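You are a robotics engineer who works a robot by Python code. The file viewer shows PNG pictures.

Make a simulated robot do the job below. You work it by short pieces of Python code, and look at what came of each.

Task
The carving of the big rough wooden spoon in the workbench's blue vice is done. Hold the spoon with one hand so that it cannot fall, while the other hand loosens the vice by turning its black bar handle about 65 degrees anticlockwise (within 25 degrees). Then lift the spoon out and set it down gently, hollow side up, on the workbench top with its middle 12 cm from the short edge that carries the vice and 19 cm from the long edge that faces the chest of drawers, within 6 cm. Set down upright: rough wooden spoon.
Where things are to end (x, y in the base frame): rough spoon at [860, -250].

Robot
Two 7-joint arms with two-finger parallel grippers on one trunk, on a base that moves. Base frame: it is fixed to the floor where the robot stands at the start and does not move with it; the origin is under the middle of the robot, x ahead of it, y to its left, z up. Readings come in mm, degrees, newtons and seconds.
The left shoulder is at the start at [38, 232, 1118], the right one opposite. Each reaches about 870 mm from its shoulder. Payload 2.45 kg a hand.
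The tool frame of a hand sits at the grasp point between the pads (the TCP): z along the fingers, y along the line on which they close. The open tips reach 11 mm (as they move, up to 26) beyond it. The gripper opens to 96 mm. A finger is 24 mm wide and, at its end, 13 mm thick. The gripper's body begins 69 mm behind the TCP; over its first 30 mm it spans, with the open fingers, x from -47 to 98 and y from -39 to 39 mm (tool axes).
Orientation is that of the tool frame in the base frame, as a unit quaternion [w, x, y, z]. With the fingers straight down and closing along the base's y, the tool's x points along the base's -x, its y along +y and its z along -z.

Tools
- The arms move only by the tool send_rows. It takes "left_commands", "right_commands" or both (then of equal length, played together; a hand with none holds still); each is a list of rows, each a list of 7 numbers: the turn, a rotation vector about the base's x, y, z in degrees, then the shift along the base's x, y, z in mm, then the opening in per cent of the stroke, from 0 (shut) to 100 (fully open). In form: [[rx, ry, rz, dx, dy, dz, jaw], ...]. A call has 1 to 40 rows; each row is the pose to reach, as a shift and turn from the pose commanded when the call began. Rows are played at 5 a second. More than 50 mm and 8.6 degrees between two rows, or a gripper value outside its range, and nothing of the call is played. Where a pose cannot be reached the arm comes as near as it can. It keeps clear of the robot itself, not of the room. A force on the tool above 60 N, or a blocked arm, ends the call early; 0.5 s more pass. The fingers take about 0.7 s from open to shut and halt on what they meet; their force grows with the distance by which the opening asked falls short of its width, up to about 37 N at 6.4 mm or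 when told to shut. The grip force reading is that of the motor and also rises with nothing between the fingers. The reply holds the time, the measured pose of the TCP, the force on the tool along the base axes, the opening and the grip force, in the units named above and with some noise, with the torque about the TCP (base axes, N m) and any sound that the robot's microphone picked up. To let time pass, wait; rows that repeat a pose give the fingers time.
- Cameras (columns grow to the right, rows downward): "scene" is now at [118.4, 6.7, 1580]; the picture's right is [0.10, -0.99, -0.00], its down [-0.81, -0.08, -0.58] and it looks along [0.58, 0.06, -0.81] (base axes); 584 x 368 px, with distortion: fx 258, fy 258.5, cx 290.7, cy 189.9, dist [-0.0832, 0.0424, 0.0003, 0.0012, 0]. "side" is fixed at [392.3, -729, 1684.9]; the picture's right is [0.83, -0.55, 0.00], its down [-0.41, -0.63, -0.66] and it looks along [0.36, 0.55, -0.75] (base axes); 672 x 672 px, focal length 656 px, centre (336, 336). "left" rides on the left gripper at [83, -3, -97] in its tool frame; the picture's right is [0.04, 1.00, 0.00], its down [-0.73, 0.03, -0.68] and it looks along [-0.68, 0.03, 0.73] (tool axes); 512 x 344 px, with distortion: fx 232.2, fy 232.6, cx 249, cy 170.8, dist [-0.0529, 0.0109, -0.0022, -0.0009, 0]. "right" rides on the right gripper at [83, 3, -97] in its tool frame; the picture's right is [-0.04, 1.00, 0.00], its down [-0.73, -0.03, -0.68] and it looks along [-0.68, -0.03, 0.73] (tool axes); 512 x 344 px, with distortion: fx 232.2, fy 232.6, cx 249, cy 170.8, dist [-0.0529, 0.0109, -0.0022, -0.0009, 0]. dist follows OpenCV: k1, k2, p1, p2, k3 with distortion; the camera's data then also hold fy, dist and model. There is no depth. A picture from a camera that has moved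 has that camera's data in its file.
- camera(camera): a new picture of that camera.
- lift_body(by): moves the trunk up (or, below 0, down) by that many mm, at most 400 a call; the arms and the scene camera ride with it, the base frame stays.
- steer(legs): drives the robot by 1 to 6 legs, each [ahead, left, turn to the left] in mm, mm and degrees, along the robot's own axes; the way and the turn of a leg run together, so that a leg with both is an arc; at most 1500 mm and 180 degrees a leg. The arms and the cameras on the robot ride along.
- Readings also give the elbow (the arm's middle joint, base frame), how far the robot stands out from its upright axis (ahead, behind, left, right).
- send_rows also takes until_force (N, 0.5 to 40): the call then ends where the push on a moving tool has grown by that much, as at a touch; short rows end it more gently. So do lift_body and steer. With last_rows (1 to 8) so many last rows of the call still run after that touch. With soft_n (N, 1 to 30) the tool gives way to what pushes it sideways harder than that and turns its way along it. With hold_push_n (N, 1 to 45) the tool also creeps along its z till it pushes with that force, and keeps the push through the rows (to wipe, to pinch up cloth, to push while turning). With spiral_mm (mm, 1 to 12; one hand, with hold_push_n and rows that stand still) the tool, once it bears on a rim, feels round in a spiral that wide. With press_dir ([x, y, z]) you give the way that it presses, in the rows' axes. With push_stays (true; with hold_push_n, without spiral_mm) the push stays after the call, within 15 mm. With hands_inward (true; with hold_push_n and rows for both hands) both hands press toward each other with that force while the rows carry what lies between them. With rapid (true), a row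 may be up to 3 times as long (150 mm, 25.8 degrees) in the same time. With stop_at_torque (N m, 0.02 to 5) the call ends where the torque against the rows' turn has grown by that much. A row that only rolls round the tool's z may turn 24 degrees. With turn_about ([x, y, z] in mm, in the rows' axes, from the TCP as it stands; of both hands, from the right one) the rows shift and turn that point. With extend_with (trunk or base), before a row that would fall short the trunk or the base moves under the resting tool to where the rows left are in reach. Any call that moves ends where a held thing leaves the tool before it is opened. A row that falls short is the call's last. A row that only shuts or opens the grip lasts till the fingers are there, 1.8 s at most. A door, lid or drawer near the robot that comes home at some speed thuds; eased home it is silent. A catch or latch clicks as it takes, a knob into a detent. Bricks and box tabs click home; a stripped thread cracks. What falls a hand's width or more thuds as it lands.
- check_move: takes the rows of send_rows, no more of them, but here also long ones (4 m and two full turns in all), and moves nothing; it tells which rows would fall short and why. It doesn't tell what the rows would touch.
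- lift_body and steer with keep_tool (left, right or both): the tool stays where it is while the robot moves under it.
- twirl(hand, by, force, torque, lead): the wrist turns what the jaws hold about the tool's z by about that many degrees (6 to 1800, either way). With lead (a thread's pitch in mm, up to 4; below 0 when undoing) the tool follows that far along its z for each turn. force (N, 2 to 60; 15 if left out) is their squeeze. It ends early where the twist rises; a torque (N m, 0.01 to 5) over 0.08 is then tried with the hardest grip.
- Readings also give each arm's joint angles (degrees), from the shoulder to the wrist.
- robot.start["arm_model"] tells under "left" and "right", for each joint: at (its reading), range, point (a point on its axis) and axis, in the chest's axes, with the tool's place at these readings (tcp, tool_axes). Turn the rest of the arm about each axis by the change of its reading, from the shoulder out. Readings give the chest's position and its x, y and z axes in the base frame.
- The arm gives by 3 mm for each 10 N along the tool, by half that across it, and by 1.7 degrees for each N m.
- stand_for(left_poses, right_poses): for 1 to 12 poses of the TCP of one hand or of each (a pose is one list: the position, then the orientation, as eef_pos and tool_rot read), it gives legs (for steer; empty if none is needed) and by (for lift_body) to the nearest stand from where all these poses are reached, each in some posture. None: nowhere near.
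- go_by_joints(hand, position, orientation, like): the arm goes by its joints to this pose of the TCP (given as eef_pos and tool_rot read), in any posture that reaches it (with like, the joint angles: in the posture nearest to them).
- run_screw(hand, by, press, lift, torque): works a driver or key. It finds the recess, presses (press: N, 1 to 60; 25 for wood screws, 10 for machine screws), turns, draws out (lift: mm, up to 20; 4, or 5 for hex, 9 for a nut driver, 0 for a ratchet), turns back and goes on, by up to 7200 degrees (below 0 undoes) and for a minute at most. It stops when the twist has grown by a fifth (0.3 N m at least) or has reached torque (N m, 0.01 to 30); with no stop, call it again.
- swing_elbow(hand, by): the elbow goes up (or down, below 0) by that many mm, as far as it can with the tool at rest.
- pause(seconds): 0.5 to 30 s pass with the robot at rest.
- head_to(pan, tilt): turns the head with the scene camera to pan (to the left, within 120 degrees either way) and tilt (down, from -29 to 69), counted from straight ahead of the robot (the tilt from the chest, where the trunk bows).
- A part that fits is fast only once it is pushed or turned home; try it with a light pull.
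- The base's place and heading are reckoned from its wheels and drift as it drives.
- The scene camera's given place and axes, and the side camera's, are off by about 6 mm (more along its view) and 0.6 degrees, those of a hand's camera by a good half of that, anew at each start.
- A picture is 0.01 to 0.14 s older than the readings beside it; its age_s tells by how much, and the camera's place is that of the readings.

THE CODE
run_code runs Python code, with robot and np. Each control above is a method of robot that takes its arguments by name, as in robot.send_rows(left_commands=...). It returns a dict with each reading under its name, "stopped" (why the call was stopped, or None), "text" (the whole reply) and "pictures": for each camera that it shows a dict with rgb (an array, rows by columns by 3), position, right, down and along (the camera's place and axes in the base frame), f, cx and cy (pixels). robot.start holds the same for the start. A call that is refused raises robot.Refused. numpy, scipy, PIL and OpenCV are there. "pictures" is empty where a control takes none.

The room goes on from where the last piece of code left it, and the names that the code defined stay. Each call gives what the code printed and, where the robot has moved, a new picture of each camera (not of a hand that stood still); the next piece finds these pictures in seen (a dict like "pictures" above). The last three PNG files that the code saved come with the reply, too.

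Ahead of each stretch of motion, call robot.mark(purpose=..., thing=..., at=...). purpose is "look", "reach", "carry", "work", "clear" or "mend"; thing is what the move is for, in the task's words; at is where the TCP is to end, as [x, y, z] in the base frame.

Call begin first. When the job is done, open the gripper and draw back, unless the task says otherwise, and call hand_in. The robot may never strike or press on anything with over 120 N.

Request:
begin()

```text
The code runs in /workdir/runs/start0.
clock: 0.0
left_eef_pos: [473.9, 76.2, 1107.1]
left_tool_rot: [0.0, -0.001, 1.0, 0.001]
left_contact_force: [0.0, 0.4, 0.1]
left_wrist_torque: [0.01, 0.0, 0.0]
left_finger_gap: 96.3
left_finger_force: 0.1
left_joint angles: [108.6, 24.8, -74.5, 93.0, 104.0, -110.0, 72.5]
left_elbow: [348.3, 346.5, 1203.2]
right_eef_pos: [332.5, -191.7, 1204.7]
right_tool_rot: [0.0, 0.002, 1.0, 0.001]
right_contact_force: [0.8, -1.1, -0.1]
right_wrist_torque: [0.02, 0.03, 0.01]
right_finger_gap: 95.9
right_finger_force: 0.1
right_joint angles: [126.9, 46.2, -72.7, 112.9, -50.6, 115.1, -100.5]
right_elbow: [251.3, -459.2, 1262.3]
trunk travel left (down, up): [-286.0, 280.0]
robot x, y, heading: [1.0, 1.6, -0.0]
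stands out: [521.0, 311.0, 421.0, 534.0]
chest position: [23.2, -1.5, 1118.1]
chest axes: [[0.9958, 0.0001, -0.0919], [0.0, 1.0, 0.0008], [0.0919, -0.0008, 0.9958]]
head pan, tilt: [6.0, 54.2]
at 0 s; pictures: scene, right, left, side
```

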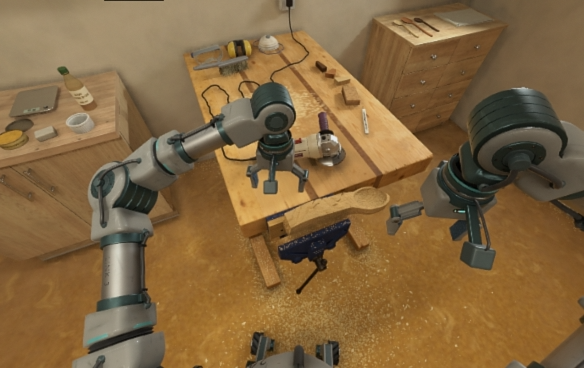

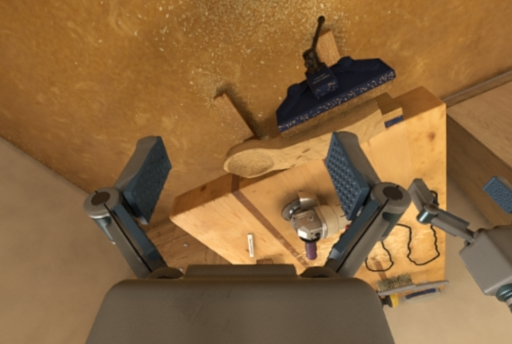

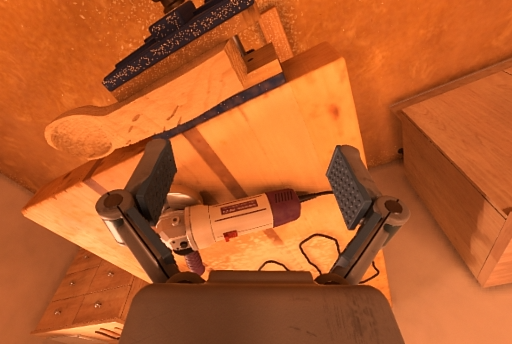

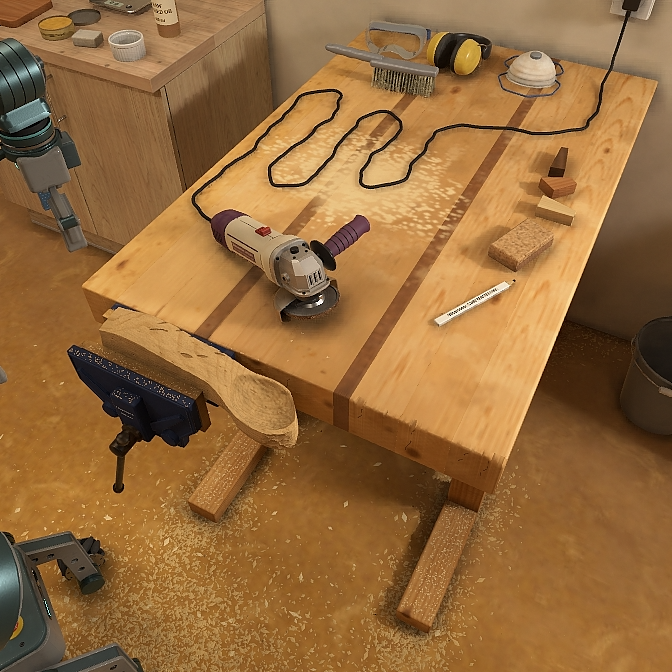

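```python
from PIL import Image
import cv2, json
S=robot.start
print(S.keys())
P=S['pictures']
for k,v in P.items():
    print(k,{a:(b if a!='rgb' else b.shape) for a,b in v.items()})
print(S['arm_model'])
def crop(p,box,s,name):
    im=Image.fromarray(p['rgb']).crop(box)
    im=im.resize((int(im.width*s),int(im.height*s)),Image.BICUBIC)
    im.save(name)
crop(P['side'],(40,270,340,520),4,'a.png')
crop(P['scene'],(230,160,410,310),6,'b.png')
crop(P['right'],(200,0,440,200),5,'c.png')
```

```text
dict_keys(['stopped', 'text', 'clock', 'left_eef_pos', 'left_tool_rot', 'left_contact_force', 'left_wrist_torque', 'left_finger_gap', 'left_finger_force', 'left_joint angles', 'left_elbow', 'right_eef_pos', 'right_tool_rot', 'right_contact_force', 'right_wrist_torque', 'right_finger_gap', 'right_finger_force', 'right_joint angles', 'right_elbow', 'trunk travel left (down, up)', 'robot x, y, heading', 'stands out', 'chest position', 'chest axes', 'head pan, tilt', 'pictures', 'arm_model'])
scene {'position': array([ 118.4,    6.7, 1580. ]), 'right': array([ 0.105 , -0.9945, -0.0013]), 'down': array([-0.8089, -0.0847, -0.5818]), 'along': array([ 0.5785,  0.0621, -0.8133]), 'f': 258.0, 'cx': 290.7, 'cy': 189.9, 'fy': 258.5, 'dist': array([-0.0832,  0.0424,  0.0003,  0.0012,  0.    ]), 'model': 'radial', 'age_s': 0.096, 'rgb': (368, 584, 3)}
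right {'position': array([ 248.6, -188.6, 1303.1]), 'right': array([0.0429, 0.9991, 0.0035]), 'down': array([ 0.7335, -0.0339,  0.6789]), 'along': array([ 0.6785, -0.0265, -0.7342]), 'f': 232.2, 'cx': 249.0, 'cy': 170.8, 'fy': 232.6, 'dist': array([-0.0529,  0.0109, -0.0022, -0.0009,  0.    ]), 'model': 'radial', 'age_s': 0.082, 'rgb': (344, 512, 3)}
left {'position': array([ 392.3,   72.4, 1202.3]), 'right': array([-4.010e-02,  9.992e-01,  3.000e-04]), 'down': array([0.7342, 0.0293, 0.6783]), 'along': array([ 0.6778,  0.0274, -0.7348]), 'f': 232.2, 'cx': 249.0, 'cy': 170.8, 'fy': 232.6, 'dist': array([-0.0529,  0.0109, -0.0022, -0.0009,  0.    ]), 'model': 'radial', 'age_s': 0.099, 'rgb': (344, 512, 3)}
side {'position': array([ 392.3, -729. , 1684.9]), 'right': array([ 0.834 , -0.5517,  0.    ]), 'down': array([-0.4137, -0.6255, -0.6615]), 'along': array([ 0.365 ,  0.5517, -0.7499]), 'f': 656.2, 'cx': 336.0, 'cy': 336.0, 'age_s': 0.08, 'rgb': (672, 672, 3)}
{'left': {'at': [108.58, 24.8, -74.5, 93.03, 104.04, -110.0, 72.46], 'range': [[-66.0, 170.0], [-23.0, 147.0], [-147.0, 147.0], [2.0, 144.0], [-164.0, 164.0], [-115.0, 115.0], [-172.0, 172.0]], 'point': [[15.2, 162.3, 0.8], [15.2, 233.3, 0.7], [103.7, 276.5, 30.9], [319.1, 350.7, 112.8], [371.1, 271.3, 159.7], [425.0, 78.4, 239.0], [430.3, 78.3, 184.2]], 'axis': [[-0.0001, -1.0, 0.0008], [-0.3227, 0.0008, 0.9465], [-0.8593, -0.4196, -0.2926], [0.417, -0.2434, -0.8757], [-0.2504, 0.8954, -0.3682], [-0.9488, -0.3026, -0.0907], [-0.0954, 0.0007, 0.9954]], 'slides': [False, False, False, False, False, False, False], 'tcp': [444.8, 78.2, 33.3], 'tool_axes': [[-0.9954, -0.0014, -0.0954], [-0.0013, 1.0, -0.0008], [0.0954, -0.0007, -0.9954]]}, 'right': {'at': [126.92, 46.24, -72.66, 112.92, -50.6, 115.12, -100.47], 'range':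 [[-66.0, 170.0], [-23.0, 147.0], [-147.0, 147.0], [2.0, 144.0], [-164.0, 164.0], [-115.0, 115.0], [-172.0, 172.0]], 'point': [[15.2, -160.5, 1.1], [15.2, -231.5, 1.1], [71.9, -305.8, 44.2], [215.6, -459.1, 164.6], [248.1, -381.4, 228.6], [275.2, -189.7, 323.1], [280.4, -189.7, 268.4]], 'axis': [[-0.0001, -1.0, 0.0008], [0.6041, -0.0007, -0.7969], [0.5511, -0.722, 0.4184], [-0.7482, -0.2055, 0.6308], [0.1257, 0.8897, 0.439], [-0.9783, 0.1846, -0.0939], [0.0957, 0.0004, -0.9954]], 'slides': [False, False, False, False, False, False, False], 'tcp': [294.9, -189.6, 117.5], 'tool_axes': [[-0.9954, 0.0029, -0.0957], [0.0029, 1.0, 0.0007], [0.0957, 0.0004, -0.9954]]}}
at 0 s; pictures: a.png, b.png, c.png
```

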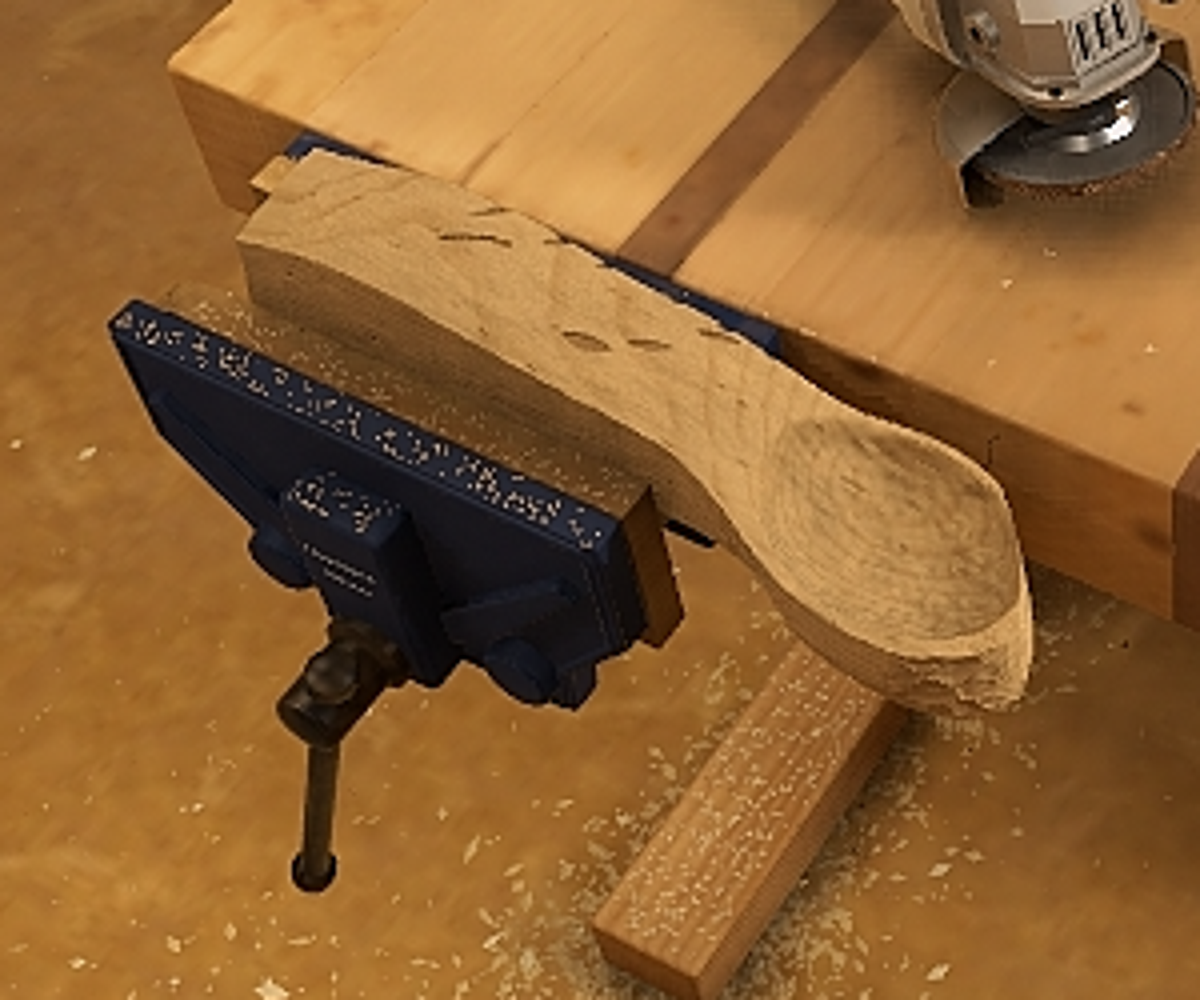

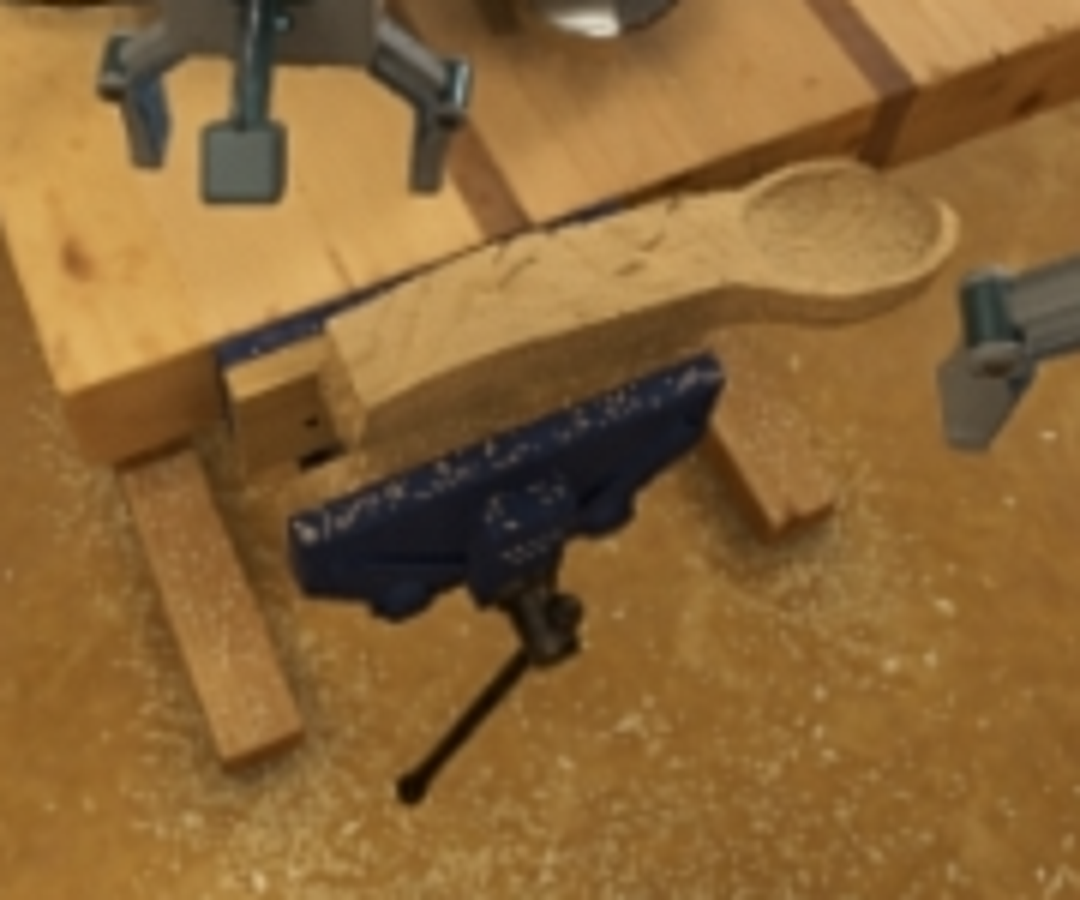

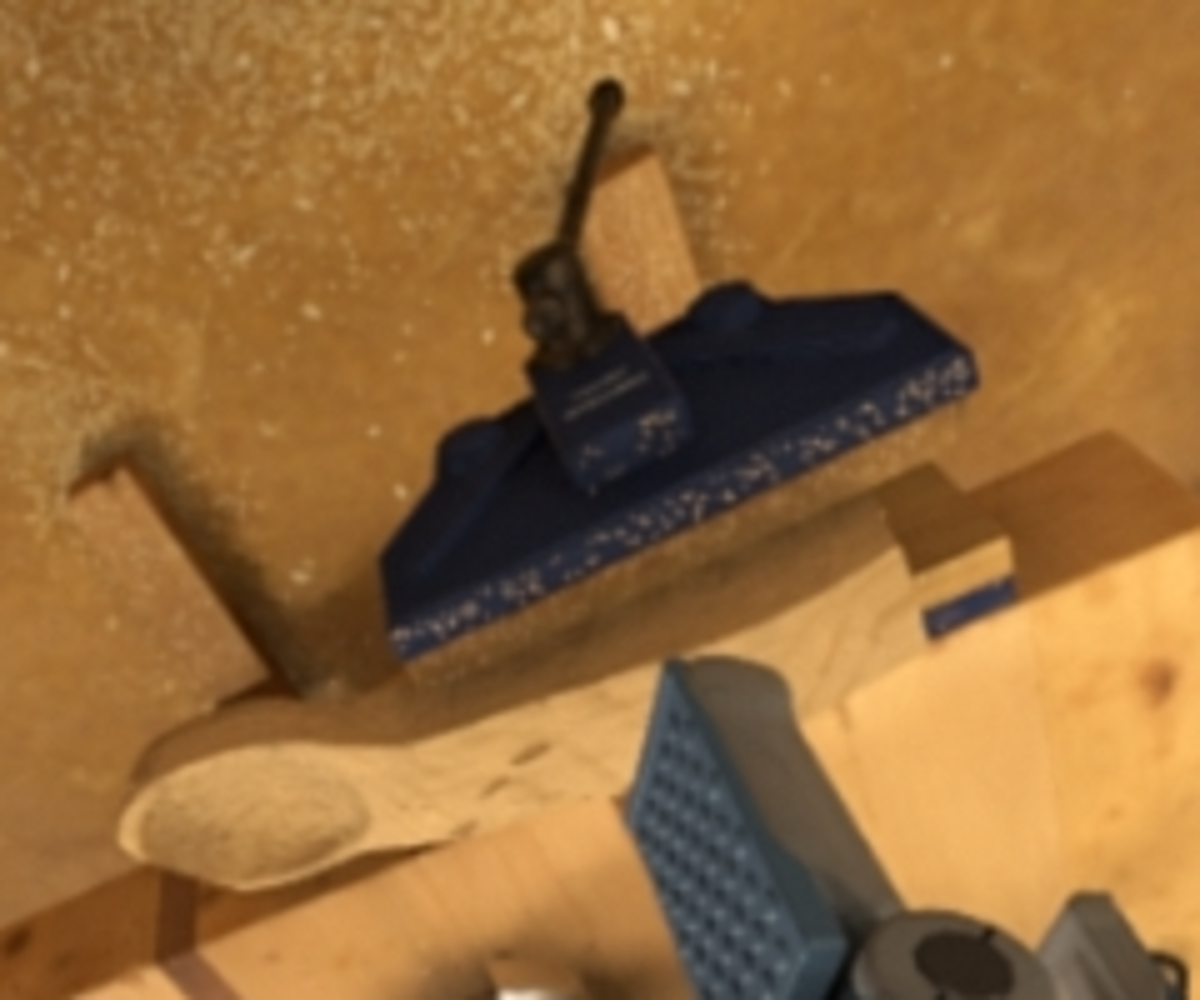

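```python
def KD(p):
    K=np.array([[p['f'],0,p['cx']],[0,p.get('fy',p['f']),p['cy']],[0,0,1.]])
    return K,np.array(p.get('dist',np.zeros(5)),float)
def ray(p,u,v):
    K,D=KD(p)
    x,y=cv2.undistortPointsIter(np.array([[[u,v]]],float),K,D,None,None,(3,100,1e-9))[0,0]
    d=x*p['right']+y*p['down']+p['along']
    return np.array(p['position'],float),d/np.linalg.norm(d)
def proj(p,X):
    X=np.atleast_2d(np.array(X,float));K,D=KD(p)
    R=np.array([p['right'],p['down'],p['along']])
    Y=(X-p['position'])@R.T
    return cv2.projectPoints(Y,np.zeros(3),np.zeros(3),K,D)[0][:,0]
def tri(obs):
    A=np.zeros((3,3));b=np.zeros(3);rs=[]
    for p,u,v in obs:
        o,d=ray(p,u,v);M=np.eye(3)-np.outer(d,d);A+=M;b+=M@o;rs.append((o,d))
    X=np.linalg.solve(A,b)
    return X,[round(float(np.linalg.norm(np.cross(X-o,d))),1) for o,d in rs]
def onz(p,u,v,z):
    o,d=ray(p,u,v);return o+d*(z-o[2])/d[2]
crop(P['left'],(20,0,360,190),3.5,'a.png')
def sd(x,y): return (P['side'],40+x/4-.5,270+y/4-.5)
def sc(x,y): return (P['scene'],230+x/6-.5,160+y/6-.5)
def rt(x,y): return (P['right'],200+x/5-.5,y/5-.5)
pts={
'ball':[sd(314,872),sc(411,790),rt(606,98)],
'hub end':[sd(305,720),sc(551,650),rt(540,262)],
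'top ball':[sd(332,675),sc(565,610),rt(546,318)],
'jaw L front top':[sd(110,328),sc(294,545),rt(972,355)],
'jaw R front top':[sd(595,555),sc(724,380),rt(392,632)],
'bench corner L':[sd(168,68),sc(63,393)],
'spoon end front top':[sd(238,238),sc(367,408),rt(900,545)],
'spoon end back top':[sd(313,150),sc(328,320),rt(927,648)],
'bowl centre':[sd(895,528),sc(840,222),rt(255,815)],
'stripe2 L':[sd(1172,487),sc(880,98),rt(195,950)],
}
for k,o in pts.items():
    X,e=tri(o);print(k,X.round(1),e)
```

```text
ball [378.3   8.7 554. ] [4.9, 3.8, 1.3]
hub end [404.2 -62.4 763.9] [3.7, 1.6, 3.7]
top ball [419.6 -65.1 787.7] [4.0, 2.5, 1.5]
jaw L front top [405.   73.  877.4] [2.4, 2.7, 2.0]
jaw R front top [ 518.1 -135.1  875.1] [4.6, 3.0, 1.9]
bench corner L [472.9 202.2 880.2] [3.6, 3.6]
spoon end front top [458.9  44.2 922.3] [4.5, 2.9, 1.8]
spoon end back top [500.8  67.3 927.7] [4.3, 2.0, 2.7]
bowl centre [ 612.2 -197.2  888.2] [6.8, 1.8, 5.3]
stripe2 L [ 712.6 -232.   878.3] [6.6, 2.8, 4.4]
at 0 s; pictures: a.png
```

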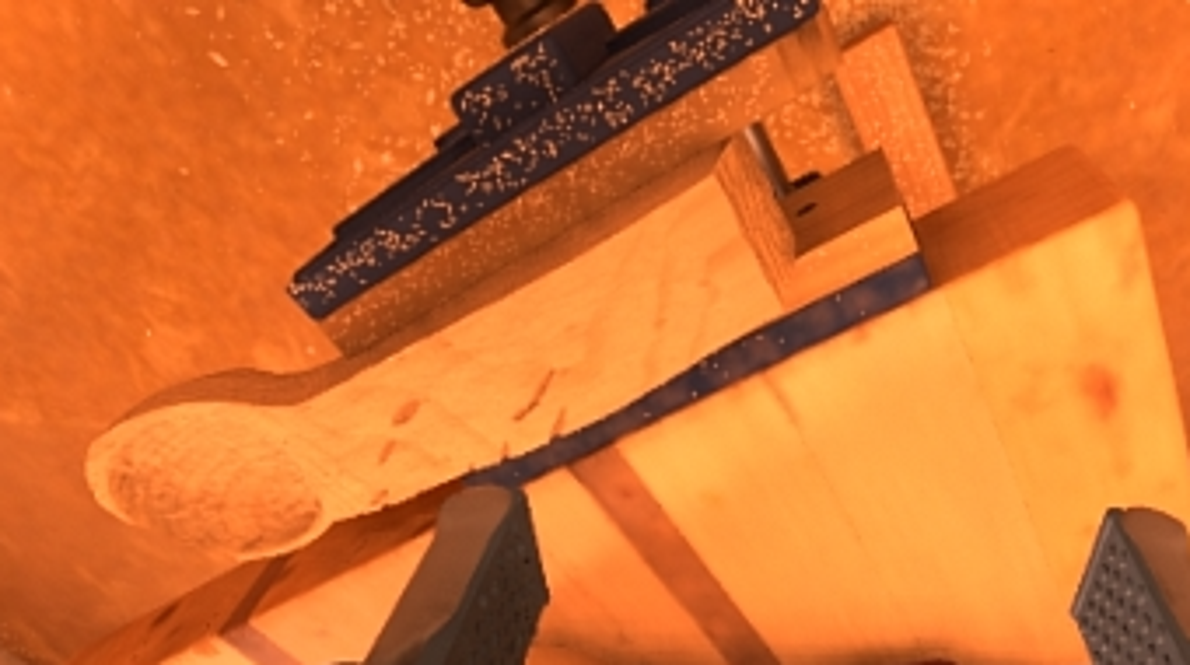

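```python
def lf(x,y): return (P['left'],20+x/3.5-.5,y/3.5-.5)
def gcrop(p,box,s,name,gamma=1.0,step=10):
    from PIL import ImageDraw
    a=p['rgb']
    if gamma!=1: a=(255*(a/255.)**gamma).astype(np.uint8)
    im=Image.fromarray(a).crop(box)
    im=im.resize((int(im.width*s),int(im.height*s)),Image.LANCZOS)
    im.save(name)
gcrop(P['side'],(90,400,170,500),10,'a.png',0.55)
gcrop(P['right'],(280,5,360,105),10,'b.png',0.55)
gcrop(P['scene'],(280,230,350,305),13,'c.png',0.55)
```

```text
at 0 s; pictures: a.png, b.png, c.png
```

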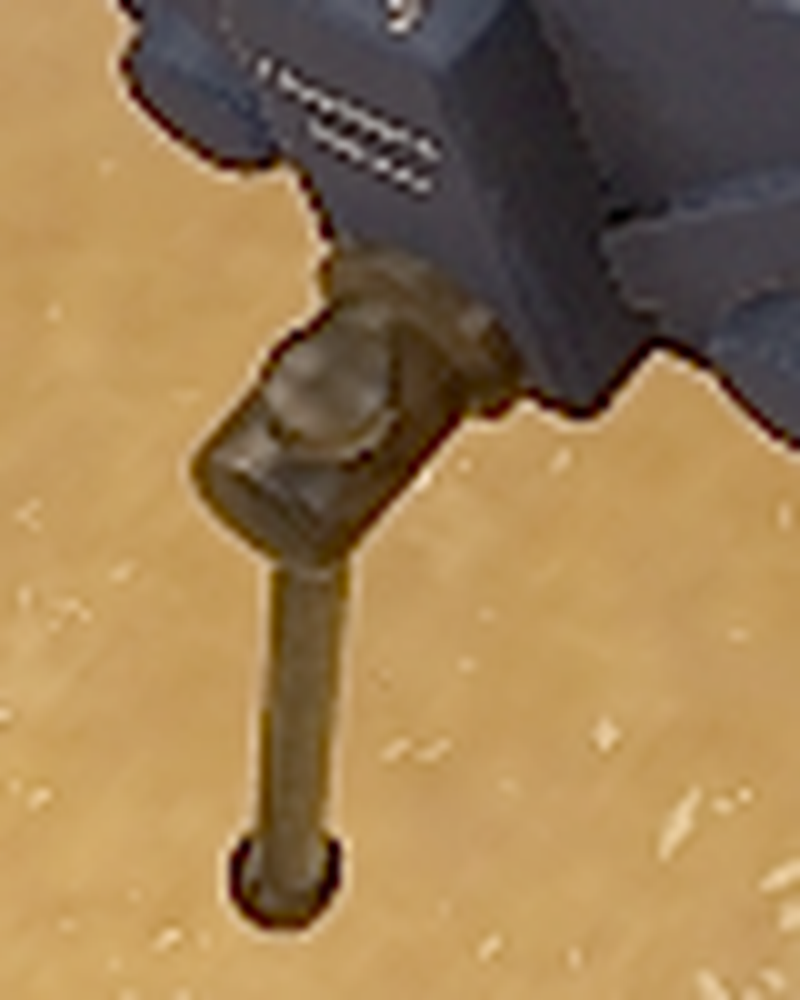

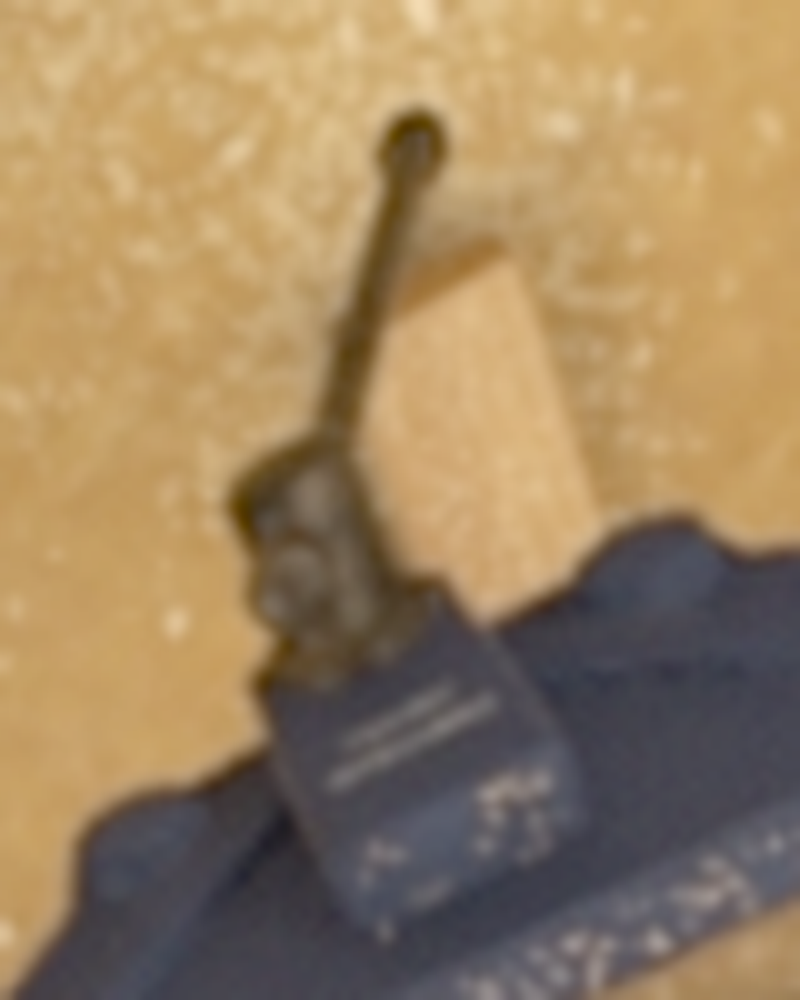

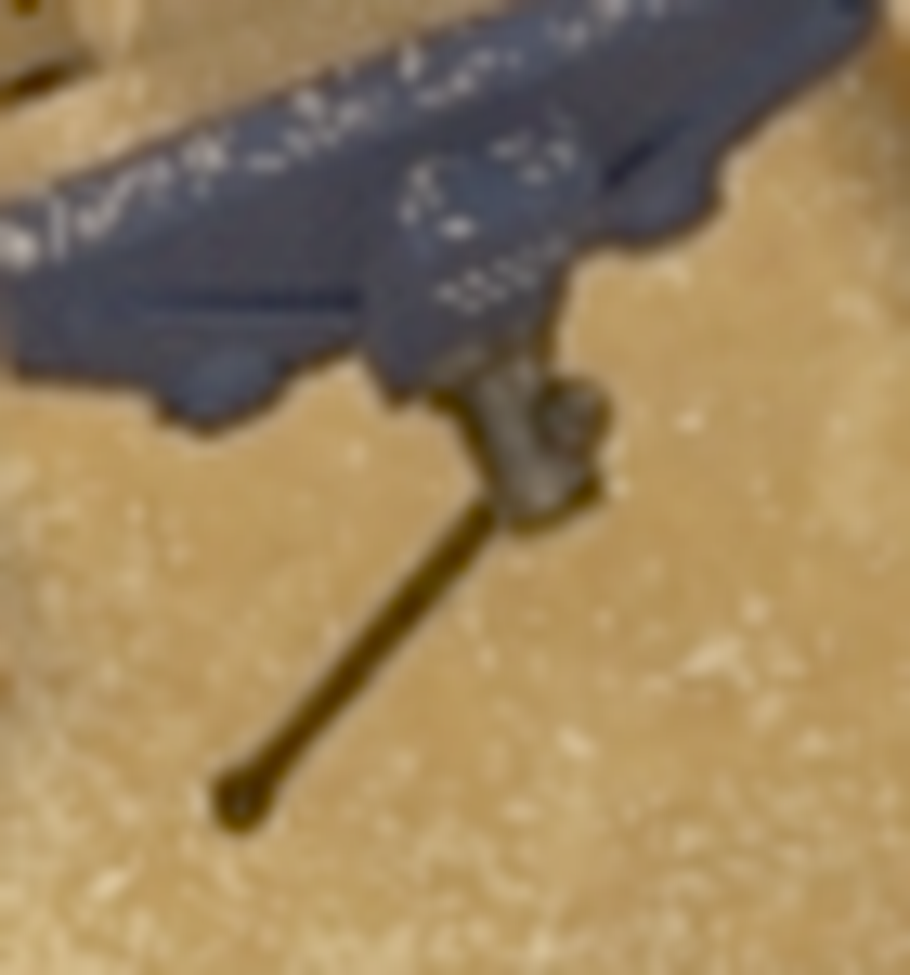

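```python
from scipy.optimize import least_squares
from scipy.spatial.transform import Rotation as Rot
def sd2(x,y): return (P['side'],90+x/10-.5,400+y/10-.5)
def rt2(x,y): return (P['right'],280+x/10-.5,5+y/10-.5)
def sc2(x,y): return (P['scene'],280+x/13-.5,230+y/13-.5)
pts={
'ball':[sd2(286,876),sc2(240,800),rt2(413,143)],
'top ball':[sd2(328,390),sc2(572,417),rt2(297,588)],
'jaw L front top':[sd(110,328),sc(294,545),rt(972,355)],
'jaw R front top':[sd(595,555),sc(724,380),rt(392,632),lf(287,290)],
'jaw R back top':[sd(620,520),sc(712,350),rt(405,662),lf(318,323)],
'jaw L back top':[sd(134,299),sc(290,517),rt(980,385)],
'bench corner L':[sd(168,68),sc(63,393),lf(1132,200)],
'spoon end front top':[sd(238,238),sc(367,408),rt(900,545),lf(715,173)],
'spoon end back top':[sd(313,150),sc(328,320),rt(927,648),lf(787,312)],
'stripe2 L':[sd(1172,487),sc(880,98),rt(195,950),lf(245,622)],
'stripe1 L':[sd(617,254),sc(492,237),lf(613,441)],
'stripe1 R':[sd(668,276),sc(533,222),lf(567,466)],
'rear pad L front':[sd(250,182),sc(236,396),rt(1005,537),lf(903,205)],
'rear jaw L back':[sd(305,133),sc(215,345),rt(1014,600),lf(931,287)],
}
names=['side','scene','right','left']
def nm(p): return [k for k in names if P[k] is p][0]
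def adj(p,c):
    q=dict(p);R=Rot.from_rotvec(np.radians(c[3:]))
    q['position']=p['position']+c[:3]
    for a in('right','down','along'): q[a]=R.apply(p[a])
    return q
keys=list(pts)
X0=np.array([tri(pts[k])[0] for k in keys])
def res(x):
    C={n:adj(P[n],x[6*i:6*i+6]) for i,n in enumerate(names)}
    X=x[24:].reshape(-1,3);r=[]
    for k,Xi in zip(keys,X):
        for p,u,v in pts[k]:
            r+=list((proj(C[nm(p)],Xi)[0]-[u,v])/0.6)
    for i,n in enumerate(names):
        s=1 if i<2 else .55
        r+=list(x[6*i:6*i+3]/(4*s))+list(x[6*i+3:6*i+6]/(.35*s))
    return np.array(r)
sol=least_squares(res,np.r_[np.zeros(24),X0.ravel()],loss='soft_l1')
print(sol.x[:24].reshape(4,6).round(2),np.sqrt(np.mean(sol.fun**2)))
C={n:adj(P[n],sol.x[6*i:6*i+6]) for i,n in enumerate(names)}
corr={n:sol.x[6*i:6*i+6] for i,n in enumerate(names)}
XX=dict(zip(keys,sol.x[24:].reshape(-1,3)))
d=XX['bench corner L']-XX['stripe2 L'];th=np.arctan2(-d[0],d[1]);print(np.degrees(th))
d=XX['jaw L back top']-XX['jaw R back top'];print(np.degrees(np.arctan2(-d[0],d[1])))
U=np.array([np.cos(th),np.sin(th),0]);V=np.array([-np.sin(th),np.cos(th),0]);Z=np.array([0,0,1.])
B=np.array([U,V,Z])
for k in keys: print(k,XX[k].round(1),(B@XX[k]).round(1))
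print('target',B@[860,-250,878])
for k,uv in {'corner R':(503,462),'far R':(657,80),'pencil tip':(436,322),'pencil end':(515,282),'disc':(310,318),'discR':(339,298)}.items():
    X=onz(C['side'],*uv,878);print(k,X.round(),(B@X).round())
```

```text
[[ 2.8  -1.26 -1.54 -0.24  0.3  -0.32]
 [ 0.8   1.47  1.15  0.05 -0.23 -0.05]
 [ 1.17 -0.06  0.04 -0.12 -0.29  0.14]
 [-4.37  0.    0.06  0.12  0.07 -0.17]] 0.5821356748603405
28.51975286013237
29.15234414669073
ball [383.6  10.5 542.1] [ 342.1 -173.9  542.1]
top ball [424.6 -64.1 778.6] [ 342.5 -259.   778.6]
jaw L front top [410.1  74.9 869.5] [ 396.1 -129.9  869.5]
jaw R front top [ 524.  -136.6  870.6] [ 395.2 -370.2  870.6]
jaw R back top [ 538.8 -128.7  871.8] [ 412.  -370.4  871.8]
jaw L back top [422.2  80.4 873.1] [ 409.3 -131.   873.1]
bench corner L [479.5 204.9 869.9] [519.2 -48.9 869.9]
spoon end front top [465.  47. 914.] [ 431.  -180.7  914. ]
spoon end back top [508.4  71.3 918.6] [ 480.8 -180.1  918.6]
stripe2 L [ 718.3 -234.6  875.4] [ 519.2 -549.1  875.4]
stripe1 L [594.9  -8.4 874. ] [ 518.7 -291.4  874. ]
stripe1 R [607.1 -31.4 875.3] [ 518.4 -317.5  875.3]
rear pad L front [484.6 115.1 873.9] [ 480.7 -130.2  873.9]
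rear jaw L back [515.1 130.5 873.5] [ 514.9 -131.3  873.5]
target [ 636.275774   -630.28020707  878.        ]
corner R [ 848. -470.  878.] [ 520. -817.  878.]
far R [1904.  107.  878.] [1724. -815.  878.]
pencil tip [ 939. -213.  878.] [ 723. -636.  878.]
pencil end [1114. -217.  878.] [ 875. -723.  878.]
disc [770. -89. 878.] [ 634. -446.  878.]
discR [836. -78. 878.] [ 698. -467.  878.]
at 0 s; pictures: none, as the robot has not moved
```

```python
th=np.radians(28.7)
U=np.array([np.cos(th),np.sin(th),0]);V=np.array([-np.sin(th),np.cos(th),0]);B=np.array([U,V,Z])
def W(u,v,z): return B.T@np.array([u,v,z],float)
for k in keys: print(k,(B@XX[k]).round(1))
def ortho(p,f,xr,yr,s,name,grid=50,gamma=1):
    xs=np.arange(xr[0],xr[1],np.sign(xr[1]-xr[0])/s);ys=np.arange(yr[0],yr[1],np.sign(yr[1]-yr[0])/s)
    gx,gy=np.meshgrid(xs,ys);X=f(gx.ravel(),gy.ravel())@B
    uv=proj(p,X).astype(np.float32).reshape(*gx.shape,2)
    im=cv2.remap(p['rgb'],uv[...,0],uv[...,1],cv2.INTER_CUBIC)
    im=np.ascontiguousarray((255*(im/255.)**gamma).astype(np.uint8))
    for g in range(int(np.ceil(min(xr)/grid))*grid,int(max(xr)),grid):
        c=int(abs(g-xr[0])*s);cv2.line(im,(c,0),(c,im.shape[0]),(0,255,255),1);cv2.putText(im,str(g),(c+2,12),0,.45,(255,255,255),1)
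    for g in range(int(np.ceil(min(yr)/grid))*grid,int(max(yr)),grid):
        c=int(abs(g-yr[0])*s);cv2.line(im,(0,c),(im.shape[1],c),(0,255,255),1);cv2.putText(im,str(g),(2,c-2),0,.45,(255,255,255),1)
    if name: Image.fromarray(im).save(name)
    return im
top=lambda z:(lambda a,b:np.c_[b,a,np.full_like(a,z)])
front=lambda u:(lambda a,b:np.c_[np.full_like(a,u),a,b])
i1=ortho(C['side'],top(873),(-250,-850),(900,480),1.6,None)
i2=ortho(C['scene'],top(873),(-250,-850),(900,480),1.6,None)
Image.fromarray(np.vstack([i1,i2])).save('a.png')
ims=[ortho(C[n],front(431),(-120,-560),(980,820),2.5,None,20) for n in names]
Image.fromarray(np.vstack(ims[:3])).save('b.png')
ims=[ortho(C[n],top(908),(-150,-560),(520,390),2.5,None,20) for n in names]
Image.fromarray(np.vstack(ims)).save('c.png')
```

```text
ball [ 341.6 -175.   542.1]
top ball [ 341.7 -260.1  778.6]
jaw L front top [ 395.7 -131.2  869.5]
jaw R front top [ 394.  -371.5  870.6]
jaw R back top [ 410.8 -371.7  871.8]
jaw L back top [ 408.9 -132.2  873.1]
bench corner L [519.  -50.5 869.9]
spoon end front top [ 430.4 -182.1  914. ]
spoon end back top [ 480.2 -181.6  918.6]
stripe2 L [ 517.4 -550.7  875.4]
stripe1 L [ 517.8 -293.   874. ]
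stripe1 R [ 517.4 -319.1  875.3]
rear pad L front [ 480.3 -131.8  873.9]
rear jaw L back [ 514.5 -132.9  873.5]
at 0 s; pictures: a.png, b.png, c.png
```

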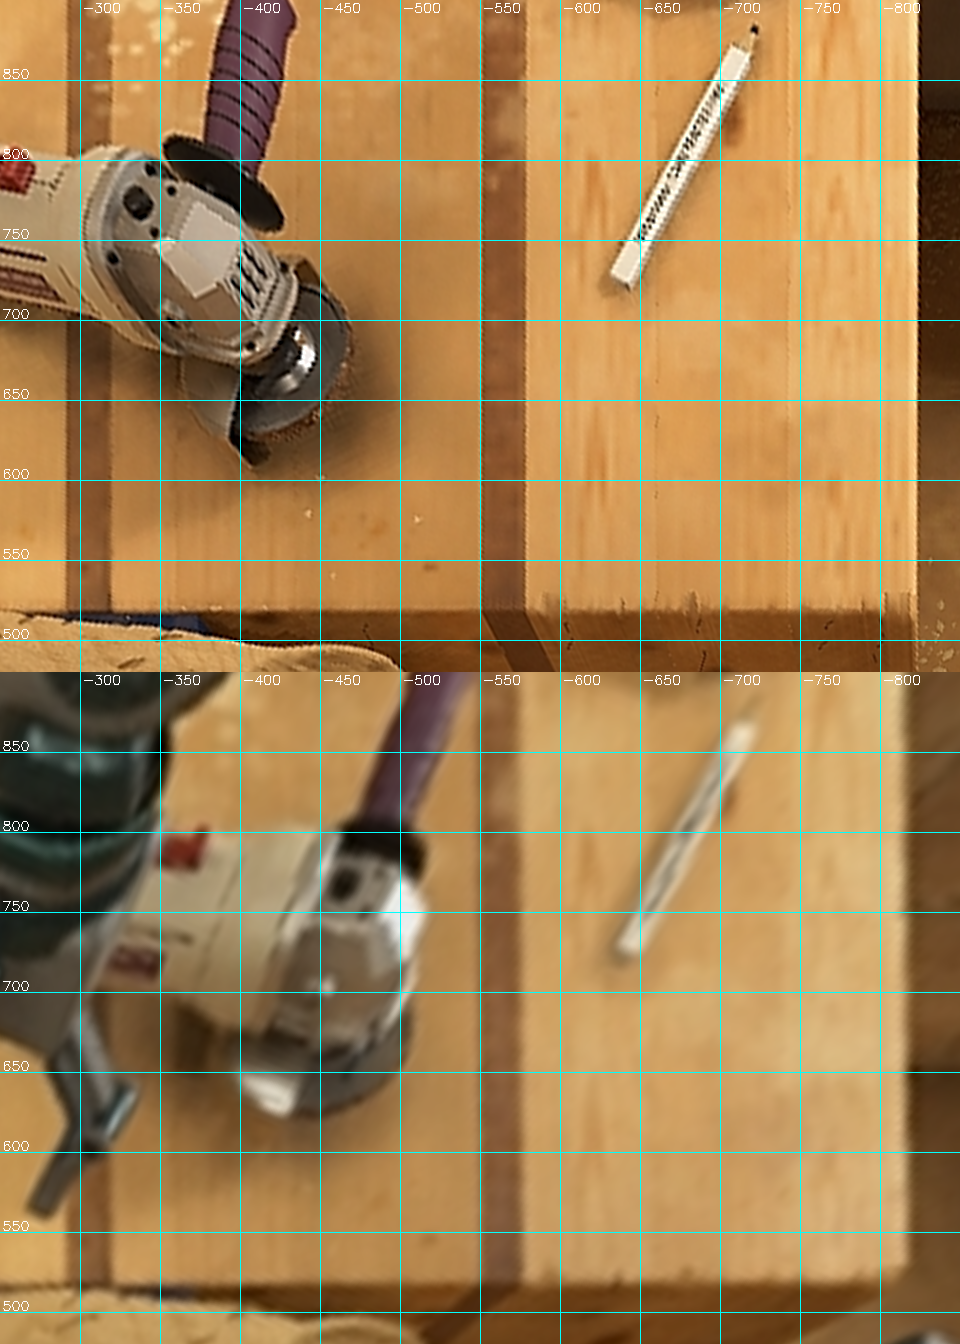

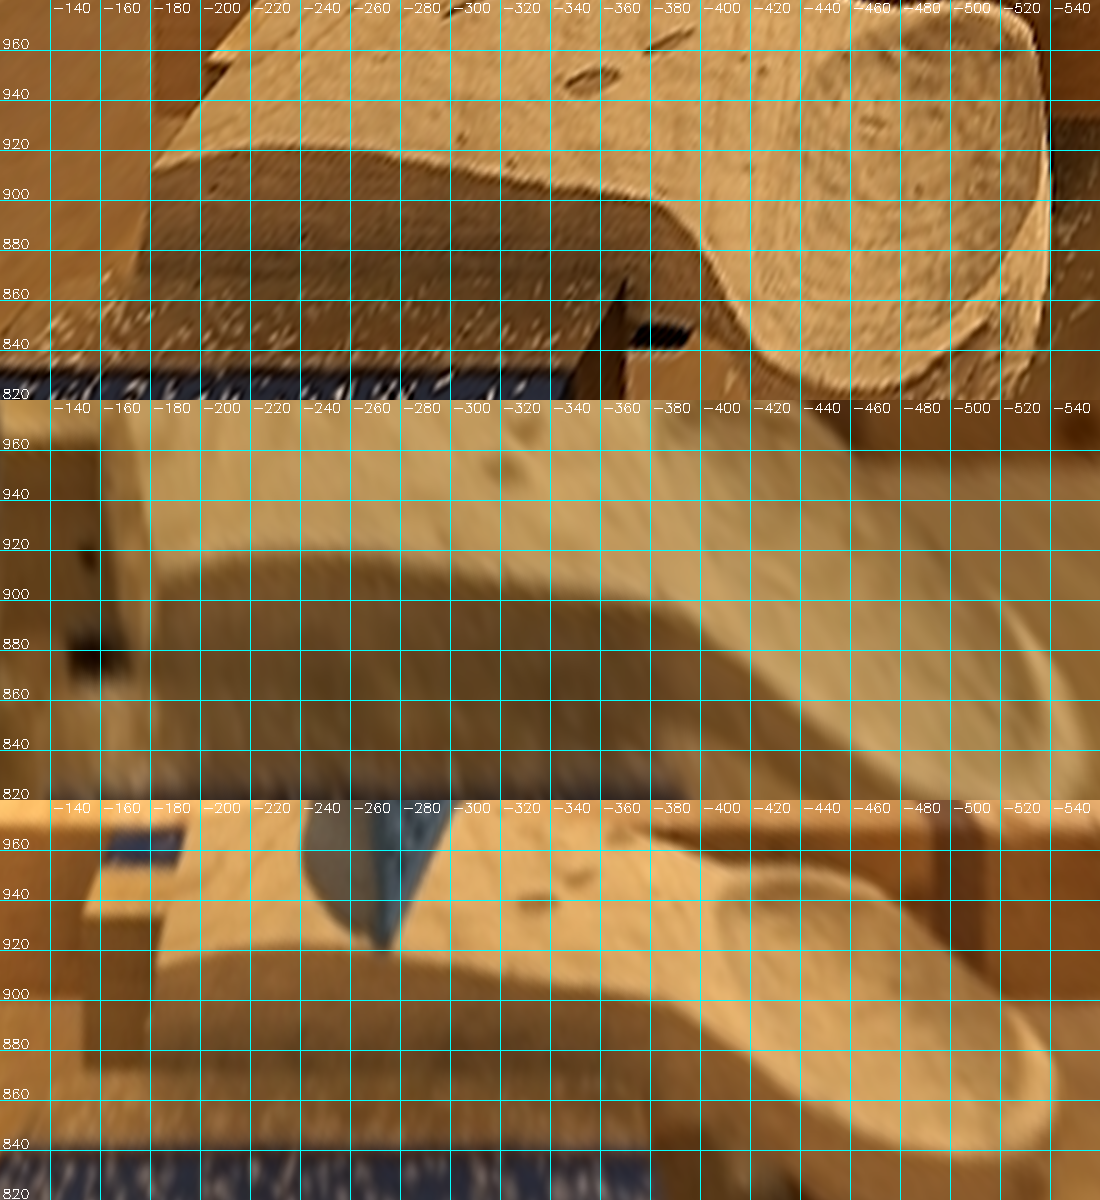

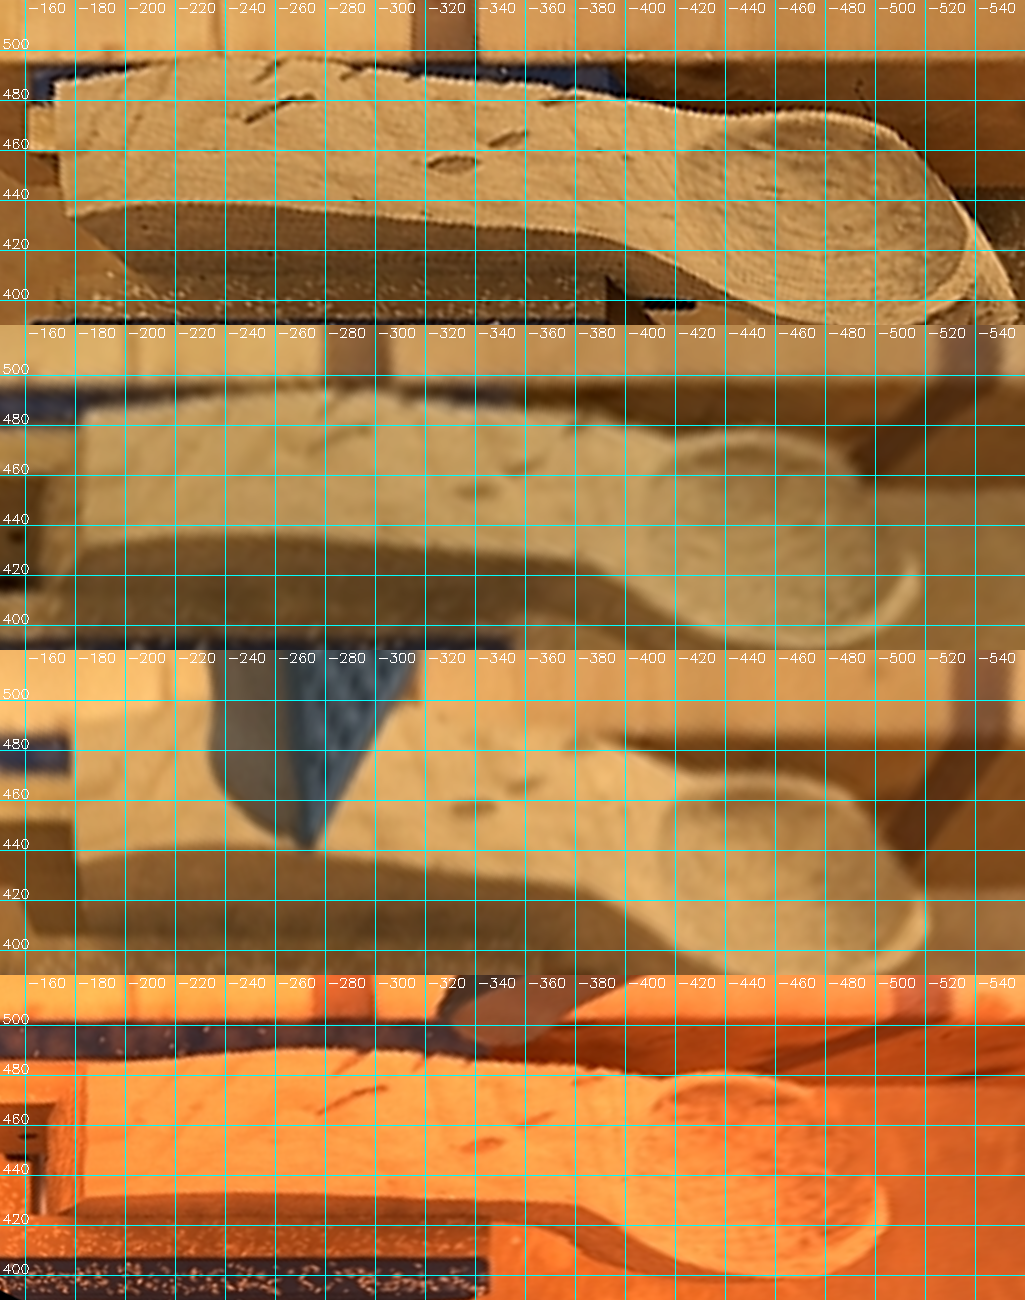

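```python
for k,(n,u,v,z) in {'foot1':('side',190,502,60),'foot1b':('side',215,516,60),'foot2':('side',398,612,60),'foot2b':('side',430,626,60),'wheelR':('side',100,560,80),'wheelL sc':('scene',262,333,80),'wheelR sc':('scene',330,341,80),'cab':('scene',180,215,0),'chest':('scene',448,122,0),'bucket':('side',625,420,0)}.items():
    X=onz(C[n],u,v,z);print(k,X.round(),(B@X).round())
def quat(R):
    q=Rot.from_matrix(R).as_quat();return [float(q[3]),*map(float,q[:3])]
def mat(q): return Rot.from_quat([*q[1:],q[0]]).as_matrix()
Rs=np.c_[V,U,-Z]
print(np.linalg.det(Rs))
pg=W(455.5,-340,900);pt=W(620,-620,930)
print(robot.stand_for(right_poses=[[*pg,*quat(Rs)]])['text'])
print(robot.stand_for(right_poses=[[*pg,*quat(Rs)],[*pt,*quat(Rs)]])['text'])
AM=S['arm_model']
def fk(side,q,chest=None):
    m=AM[side];R=np.eye(3);t=np.zeros(3);ps=[]
    for a0,p,ax,qi in zip(m['at'],m['point'],m['axis'],q):
        p=np.array(p);ax=np.array(ax);ax=ax/np.linalg.norm(ax)
        ps.append(R@p+t)
        Ri=Rot.from_rotvec(ax*np.radians(qi-a0)).as_matrix()
        t=R@(p-Ri@p)+t;R=R@Ri
    tcp=R@np.array(m['tcp'])+t;Rt=R@np.array(m['tool_axes']).T
    cp,cR=chest if chest else CH
    return cR@tcp+cp,cR@Rt,np.array(ps)@cR.T+cp
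CH=(np.array(S['chest position']),np.array(S['chest axes']).T)
for s in('left','right'):
    p,R,ps=fk(s,S[s+'_joint angles']);print(p.round(1),R.round(2),ps.round())
```

```text
foot1 [524. 173.  60.] [543. -99.  60.]
foot1b [561. 100.  60.] [ 540. -182.   60.]
foot2 [ 814. -367.   60.] [ 538. -712.   60.]
foot2b [ 857. -435.   60.] [ 543. -793.   60.]
wheelR [267. 144.  80.] [303.  -2.  80.]
wheelL sc [268. 177.  80.] [320.  27.  80.]
wheelR sc [ 267. -176.   80.] [ 150. -283.   80.]
cab [951. 897.  -0.] [1265.  330.   -0.]
chest [ 2212. -1294.     0.] [ 1318. -2197.     0.]
bucket [1752. -286.    0.] [ 1399. -1092.     0.]
1.0
legs: []
by: -100.0
legs: [[225.0, 0.0, 0.0], [0.0, 0.0, 15.0]]
by: 0.0
[ 469.4   76.8 1110.6] [[-1. -0.  0.]
 [-0.  1.  0.]
 [-0.  0. -1.]] [[  38.  161. 1118.]
 [  38.  232. 1118.]
 [ 129.  275. 1140.]
 [ 351.  349. 1201.]
 [ 407.  270. 1243.]
 [ 468.   77. 1317.]
 [ 469.   77. 1262.]]
[ 327.8 -190.9 1207.6] [[-1.  0.  0.]
 [ 0.  1.  0.]
 [-0.  0. -1.]] [[  38. -162. 1118.]
 [  38. -233. 1118.]
 [  99. -307. 1155.]
 [ 253. -461. 1262.]
 [ 292. -383. 1323.]
 [ 327. -191. 1414.]
 [ 327. -191. 1359.]]
at 0 s; pictures: scene, side
```

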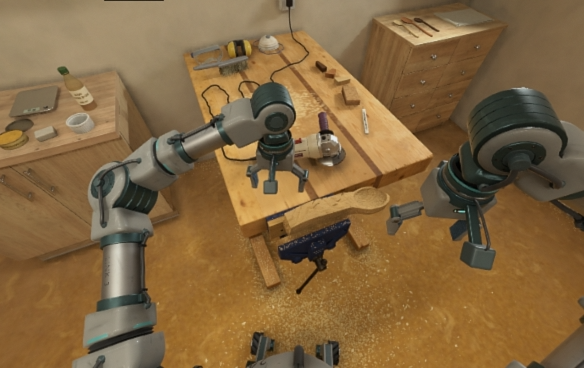

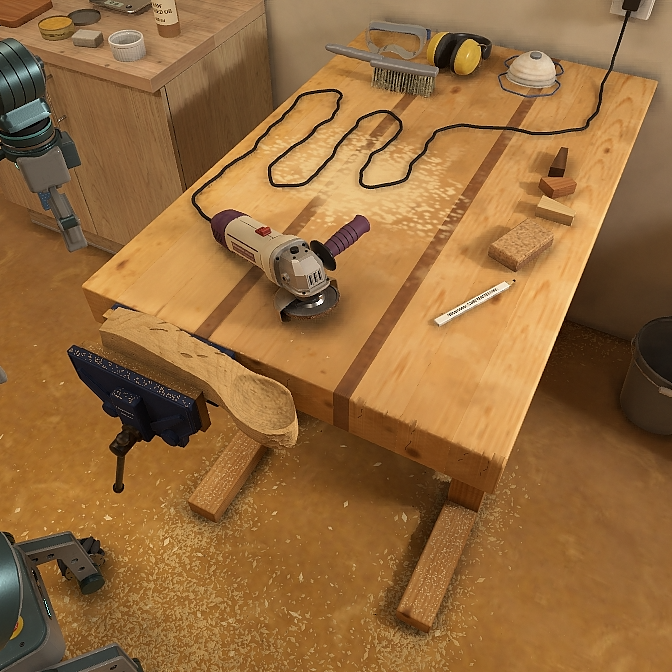

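```python
gcrop(P['side'],(0,500,170,672),5,'a.png',0.7)
gcrop(P['scene'],(230,310,360,368),8,'b.png',0.7)
HUB=np.array([341.6,-251.5,755.]);A0=-19.8
def barpose(a,r,az,tilt,flip=1,hub=None):
    # a: bar angle from straight down (+ = anticlockwise); az: approach about the bar (0 = along +u, 90 = from the left); tilt: fingers lean toward the bar's free end
    hub=HUB if hub is None else hub
    a,az,tilt=np.radians([a,az,tilt])
    d=np.array([0,-np.sin(a),-np.cos(a)]);t=np.array([0,-np.cos(a),np.sin(a)]);u=np.array([1.,0,0])
    n=np.cos(az)*u+np.sin(az)*t
    z=np.cos(tilt)*n+np.sin(tilt)*d
    x=flip*(-np.cos(tilt)*d+np.sin(tilt)*n)
    y=np.cross(z,x)
    return B.T@(hub+r*d),B.T@np.c_[x,y,z]
for az,tilt,flip in [(0,0,1),(0,30,1),(0,30,-1),(30,30,1),(30,30,-1),(50,30,1),(50,30,-1),(50,45,-1),(70,20,1),(70,40,-1),(90,0,1)]:
    L=[]
    for a in(A0,A0+32,A0+65):
        p,R=barpose(a,175,az,tilt,flip);L.append([*p,*quat(R)])
    r=robot.stand_for(left_poses=L,right_poses=[[*pg,*quat(Rs)]])
    r2=robot.stand_for(left_poses=L,right_poses=[[*pg,*quat(Rs)],[*pt,*quat(Rs)]])
    print(az,tilt,flip,r['text'].replace('\n',' '),'|',r2['text'].replace('\n',' '))
```

```text
0 0 1 legs: [[0.0, -150.0, 0.0], [0.0, 0.0, 15.0]] by: -200.0 | legs: [[375.0, -375.0, 0.0], [0.0, 0.0, 30.0]] by: -100.0
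0 30 1 legs: [] by: -200.0 | legs: [[300.0, -300.0, 0.0], [0.0, 0.0, 15.0]] by: 0.0
0 30 -1 legs: [] by: -200.0 | legs: [[225.0, -300.0, 0.0], [0.0, 0.0, 30.0]] by: 0.0
30 30 1 legs: [] by: -200.0 | legs: [[150.0, -150.0, 0.0], [0.0, 0.0, 30.0]] by: -100.0
30 30 -1 legs: [] by: -200.0 | legs: [[150.0, -150.0, 0.0], [0.0, 0.0, 30.0]] by: -100.0
50 30 1 legs: [] by: -200.0 | legs: [[150.0, -75.0, 0.0], [0.0, 0.0, 30.0]] by: -100.0
50 30 -1 legs: [] by: -200.0 | legs: [[150.0, -75.0, 0.0], [0.0, 0.0, 30.0]] by: -100.0
50 45 -1 legs: [] by: -100.0 | legs: [[225.0, -150.0, 0.0], [0.0, 0.0, 15.0]] by: 0.0
70 20 1 legs: [] by: -200.0 | legs: [[225.0, -150.0, 0.0], [0.0, 0.0, 15.0]] by: -100.0
70 40 -1 legs: [] by: -200.0 | legs: [[225.0, -150.0, 0.0], [0.0, 0.0, 15.0]] by: 0.0
90 0 1 legs: [[75.0, -75.0, 0.0]] by: -200.0 | legs: [[300.0, -150.0, 0.0]] by: -100.0
at 0 s; pictures: scene, side, a.png, b.png
```

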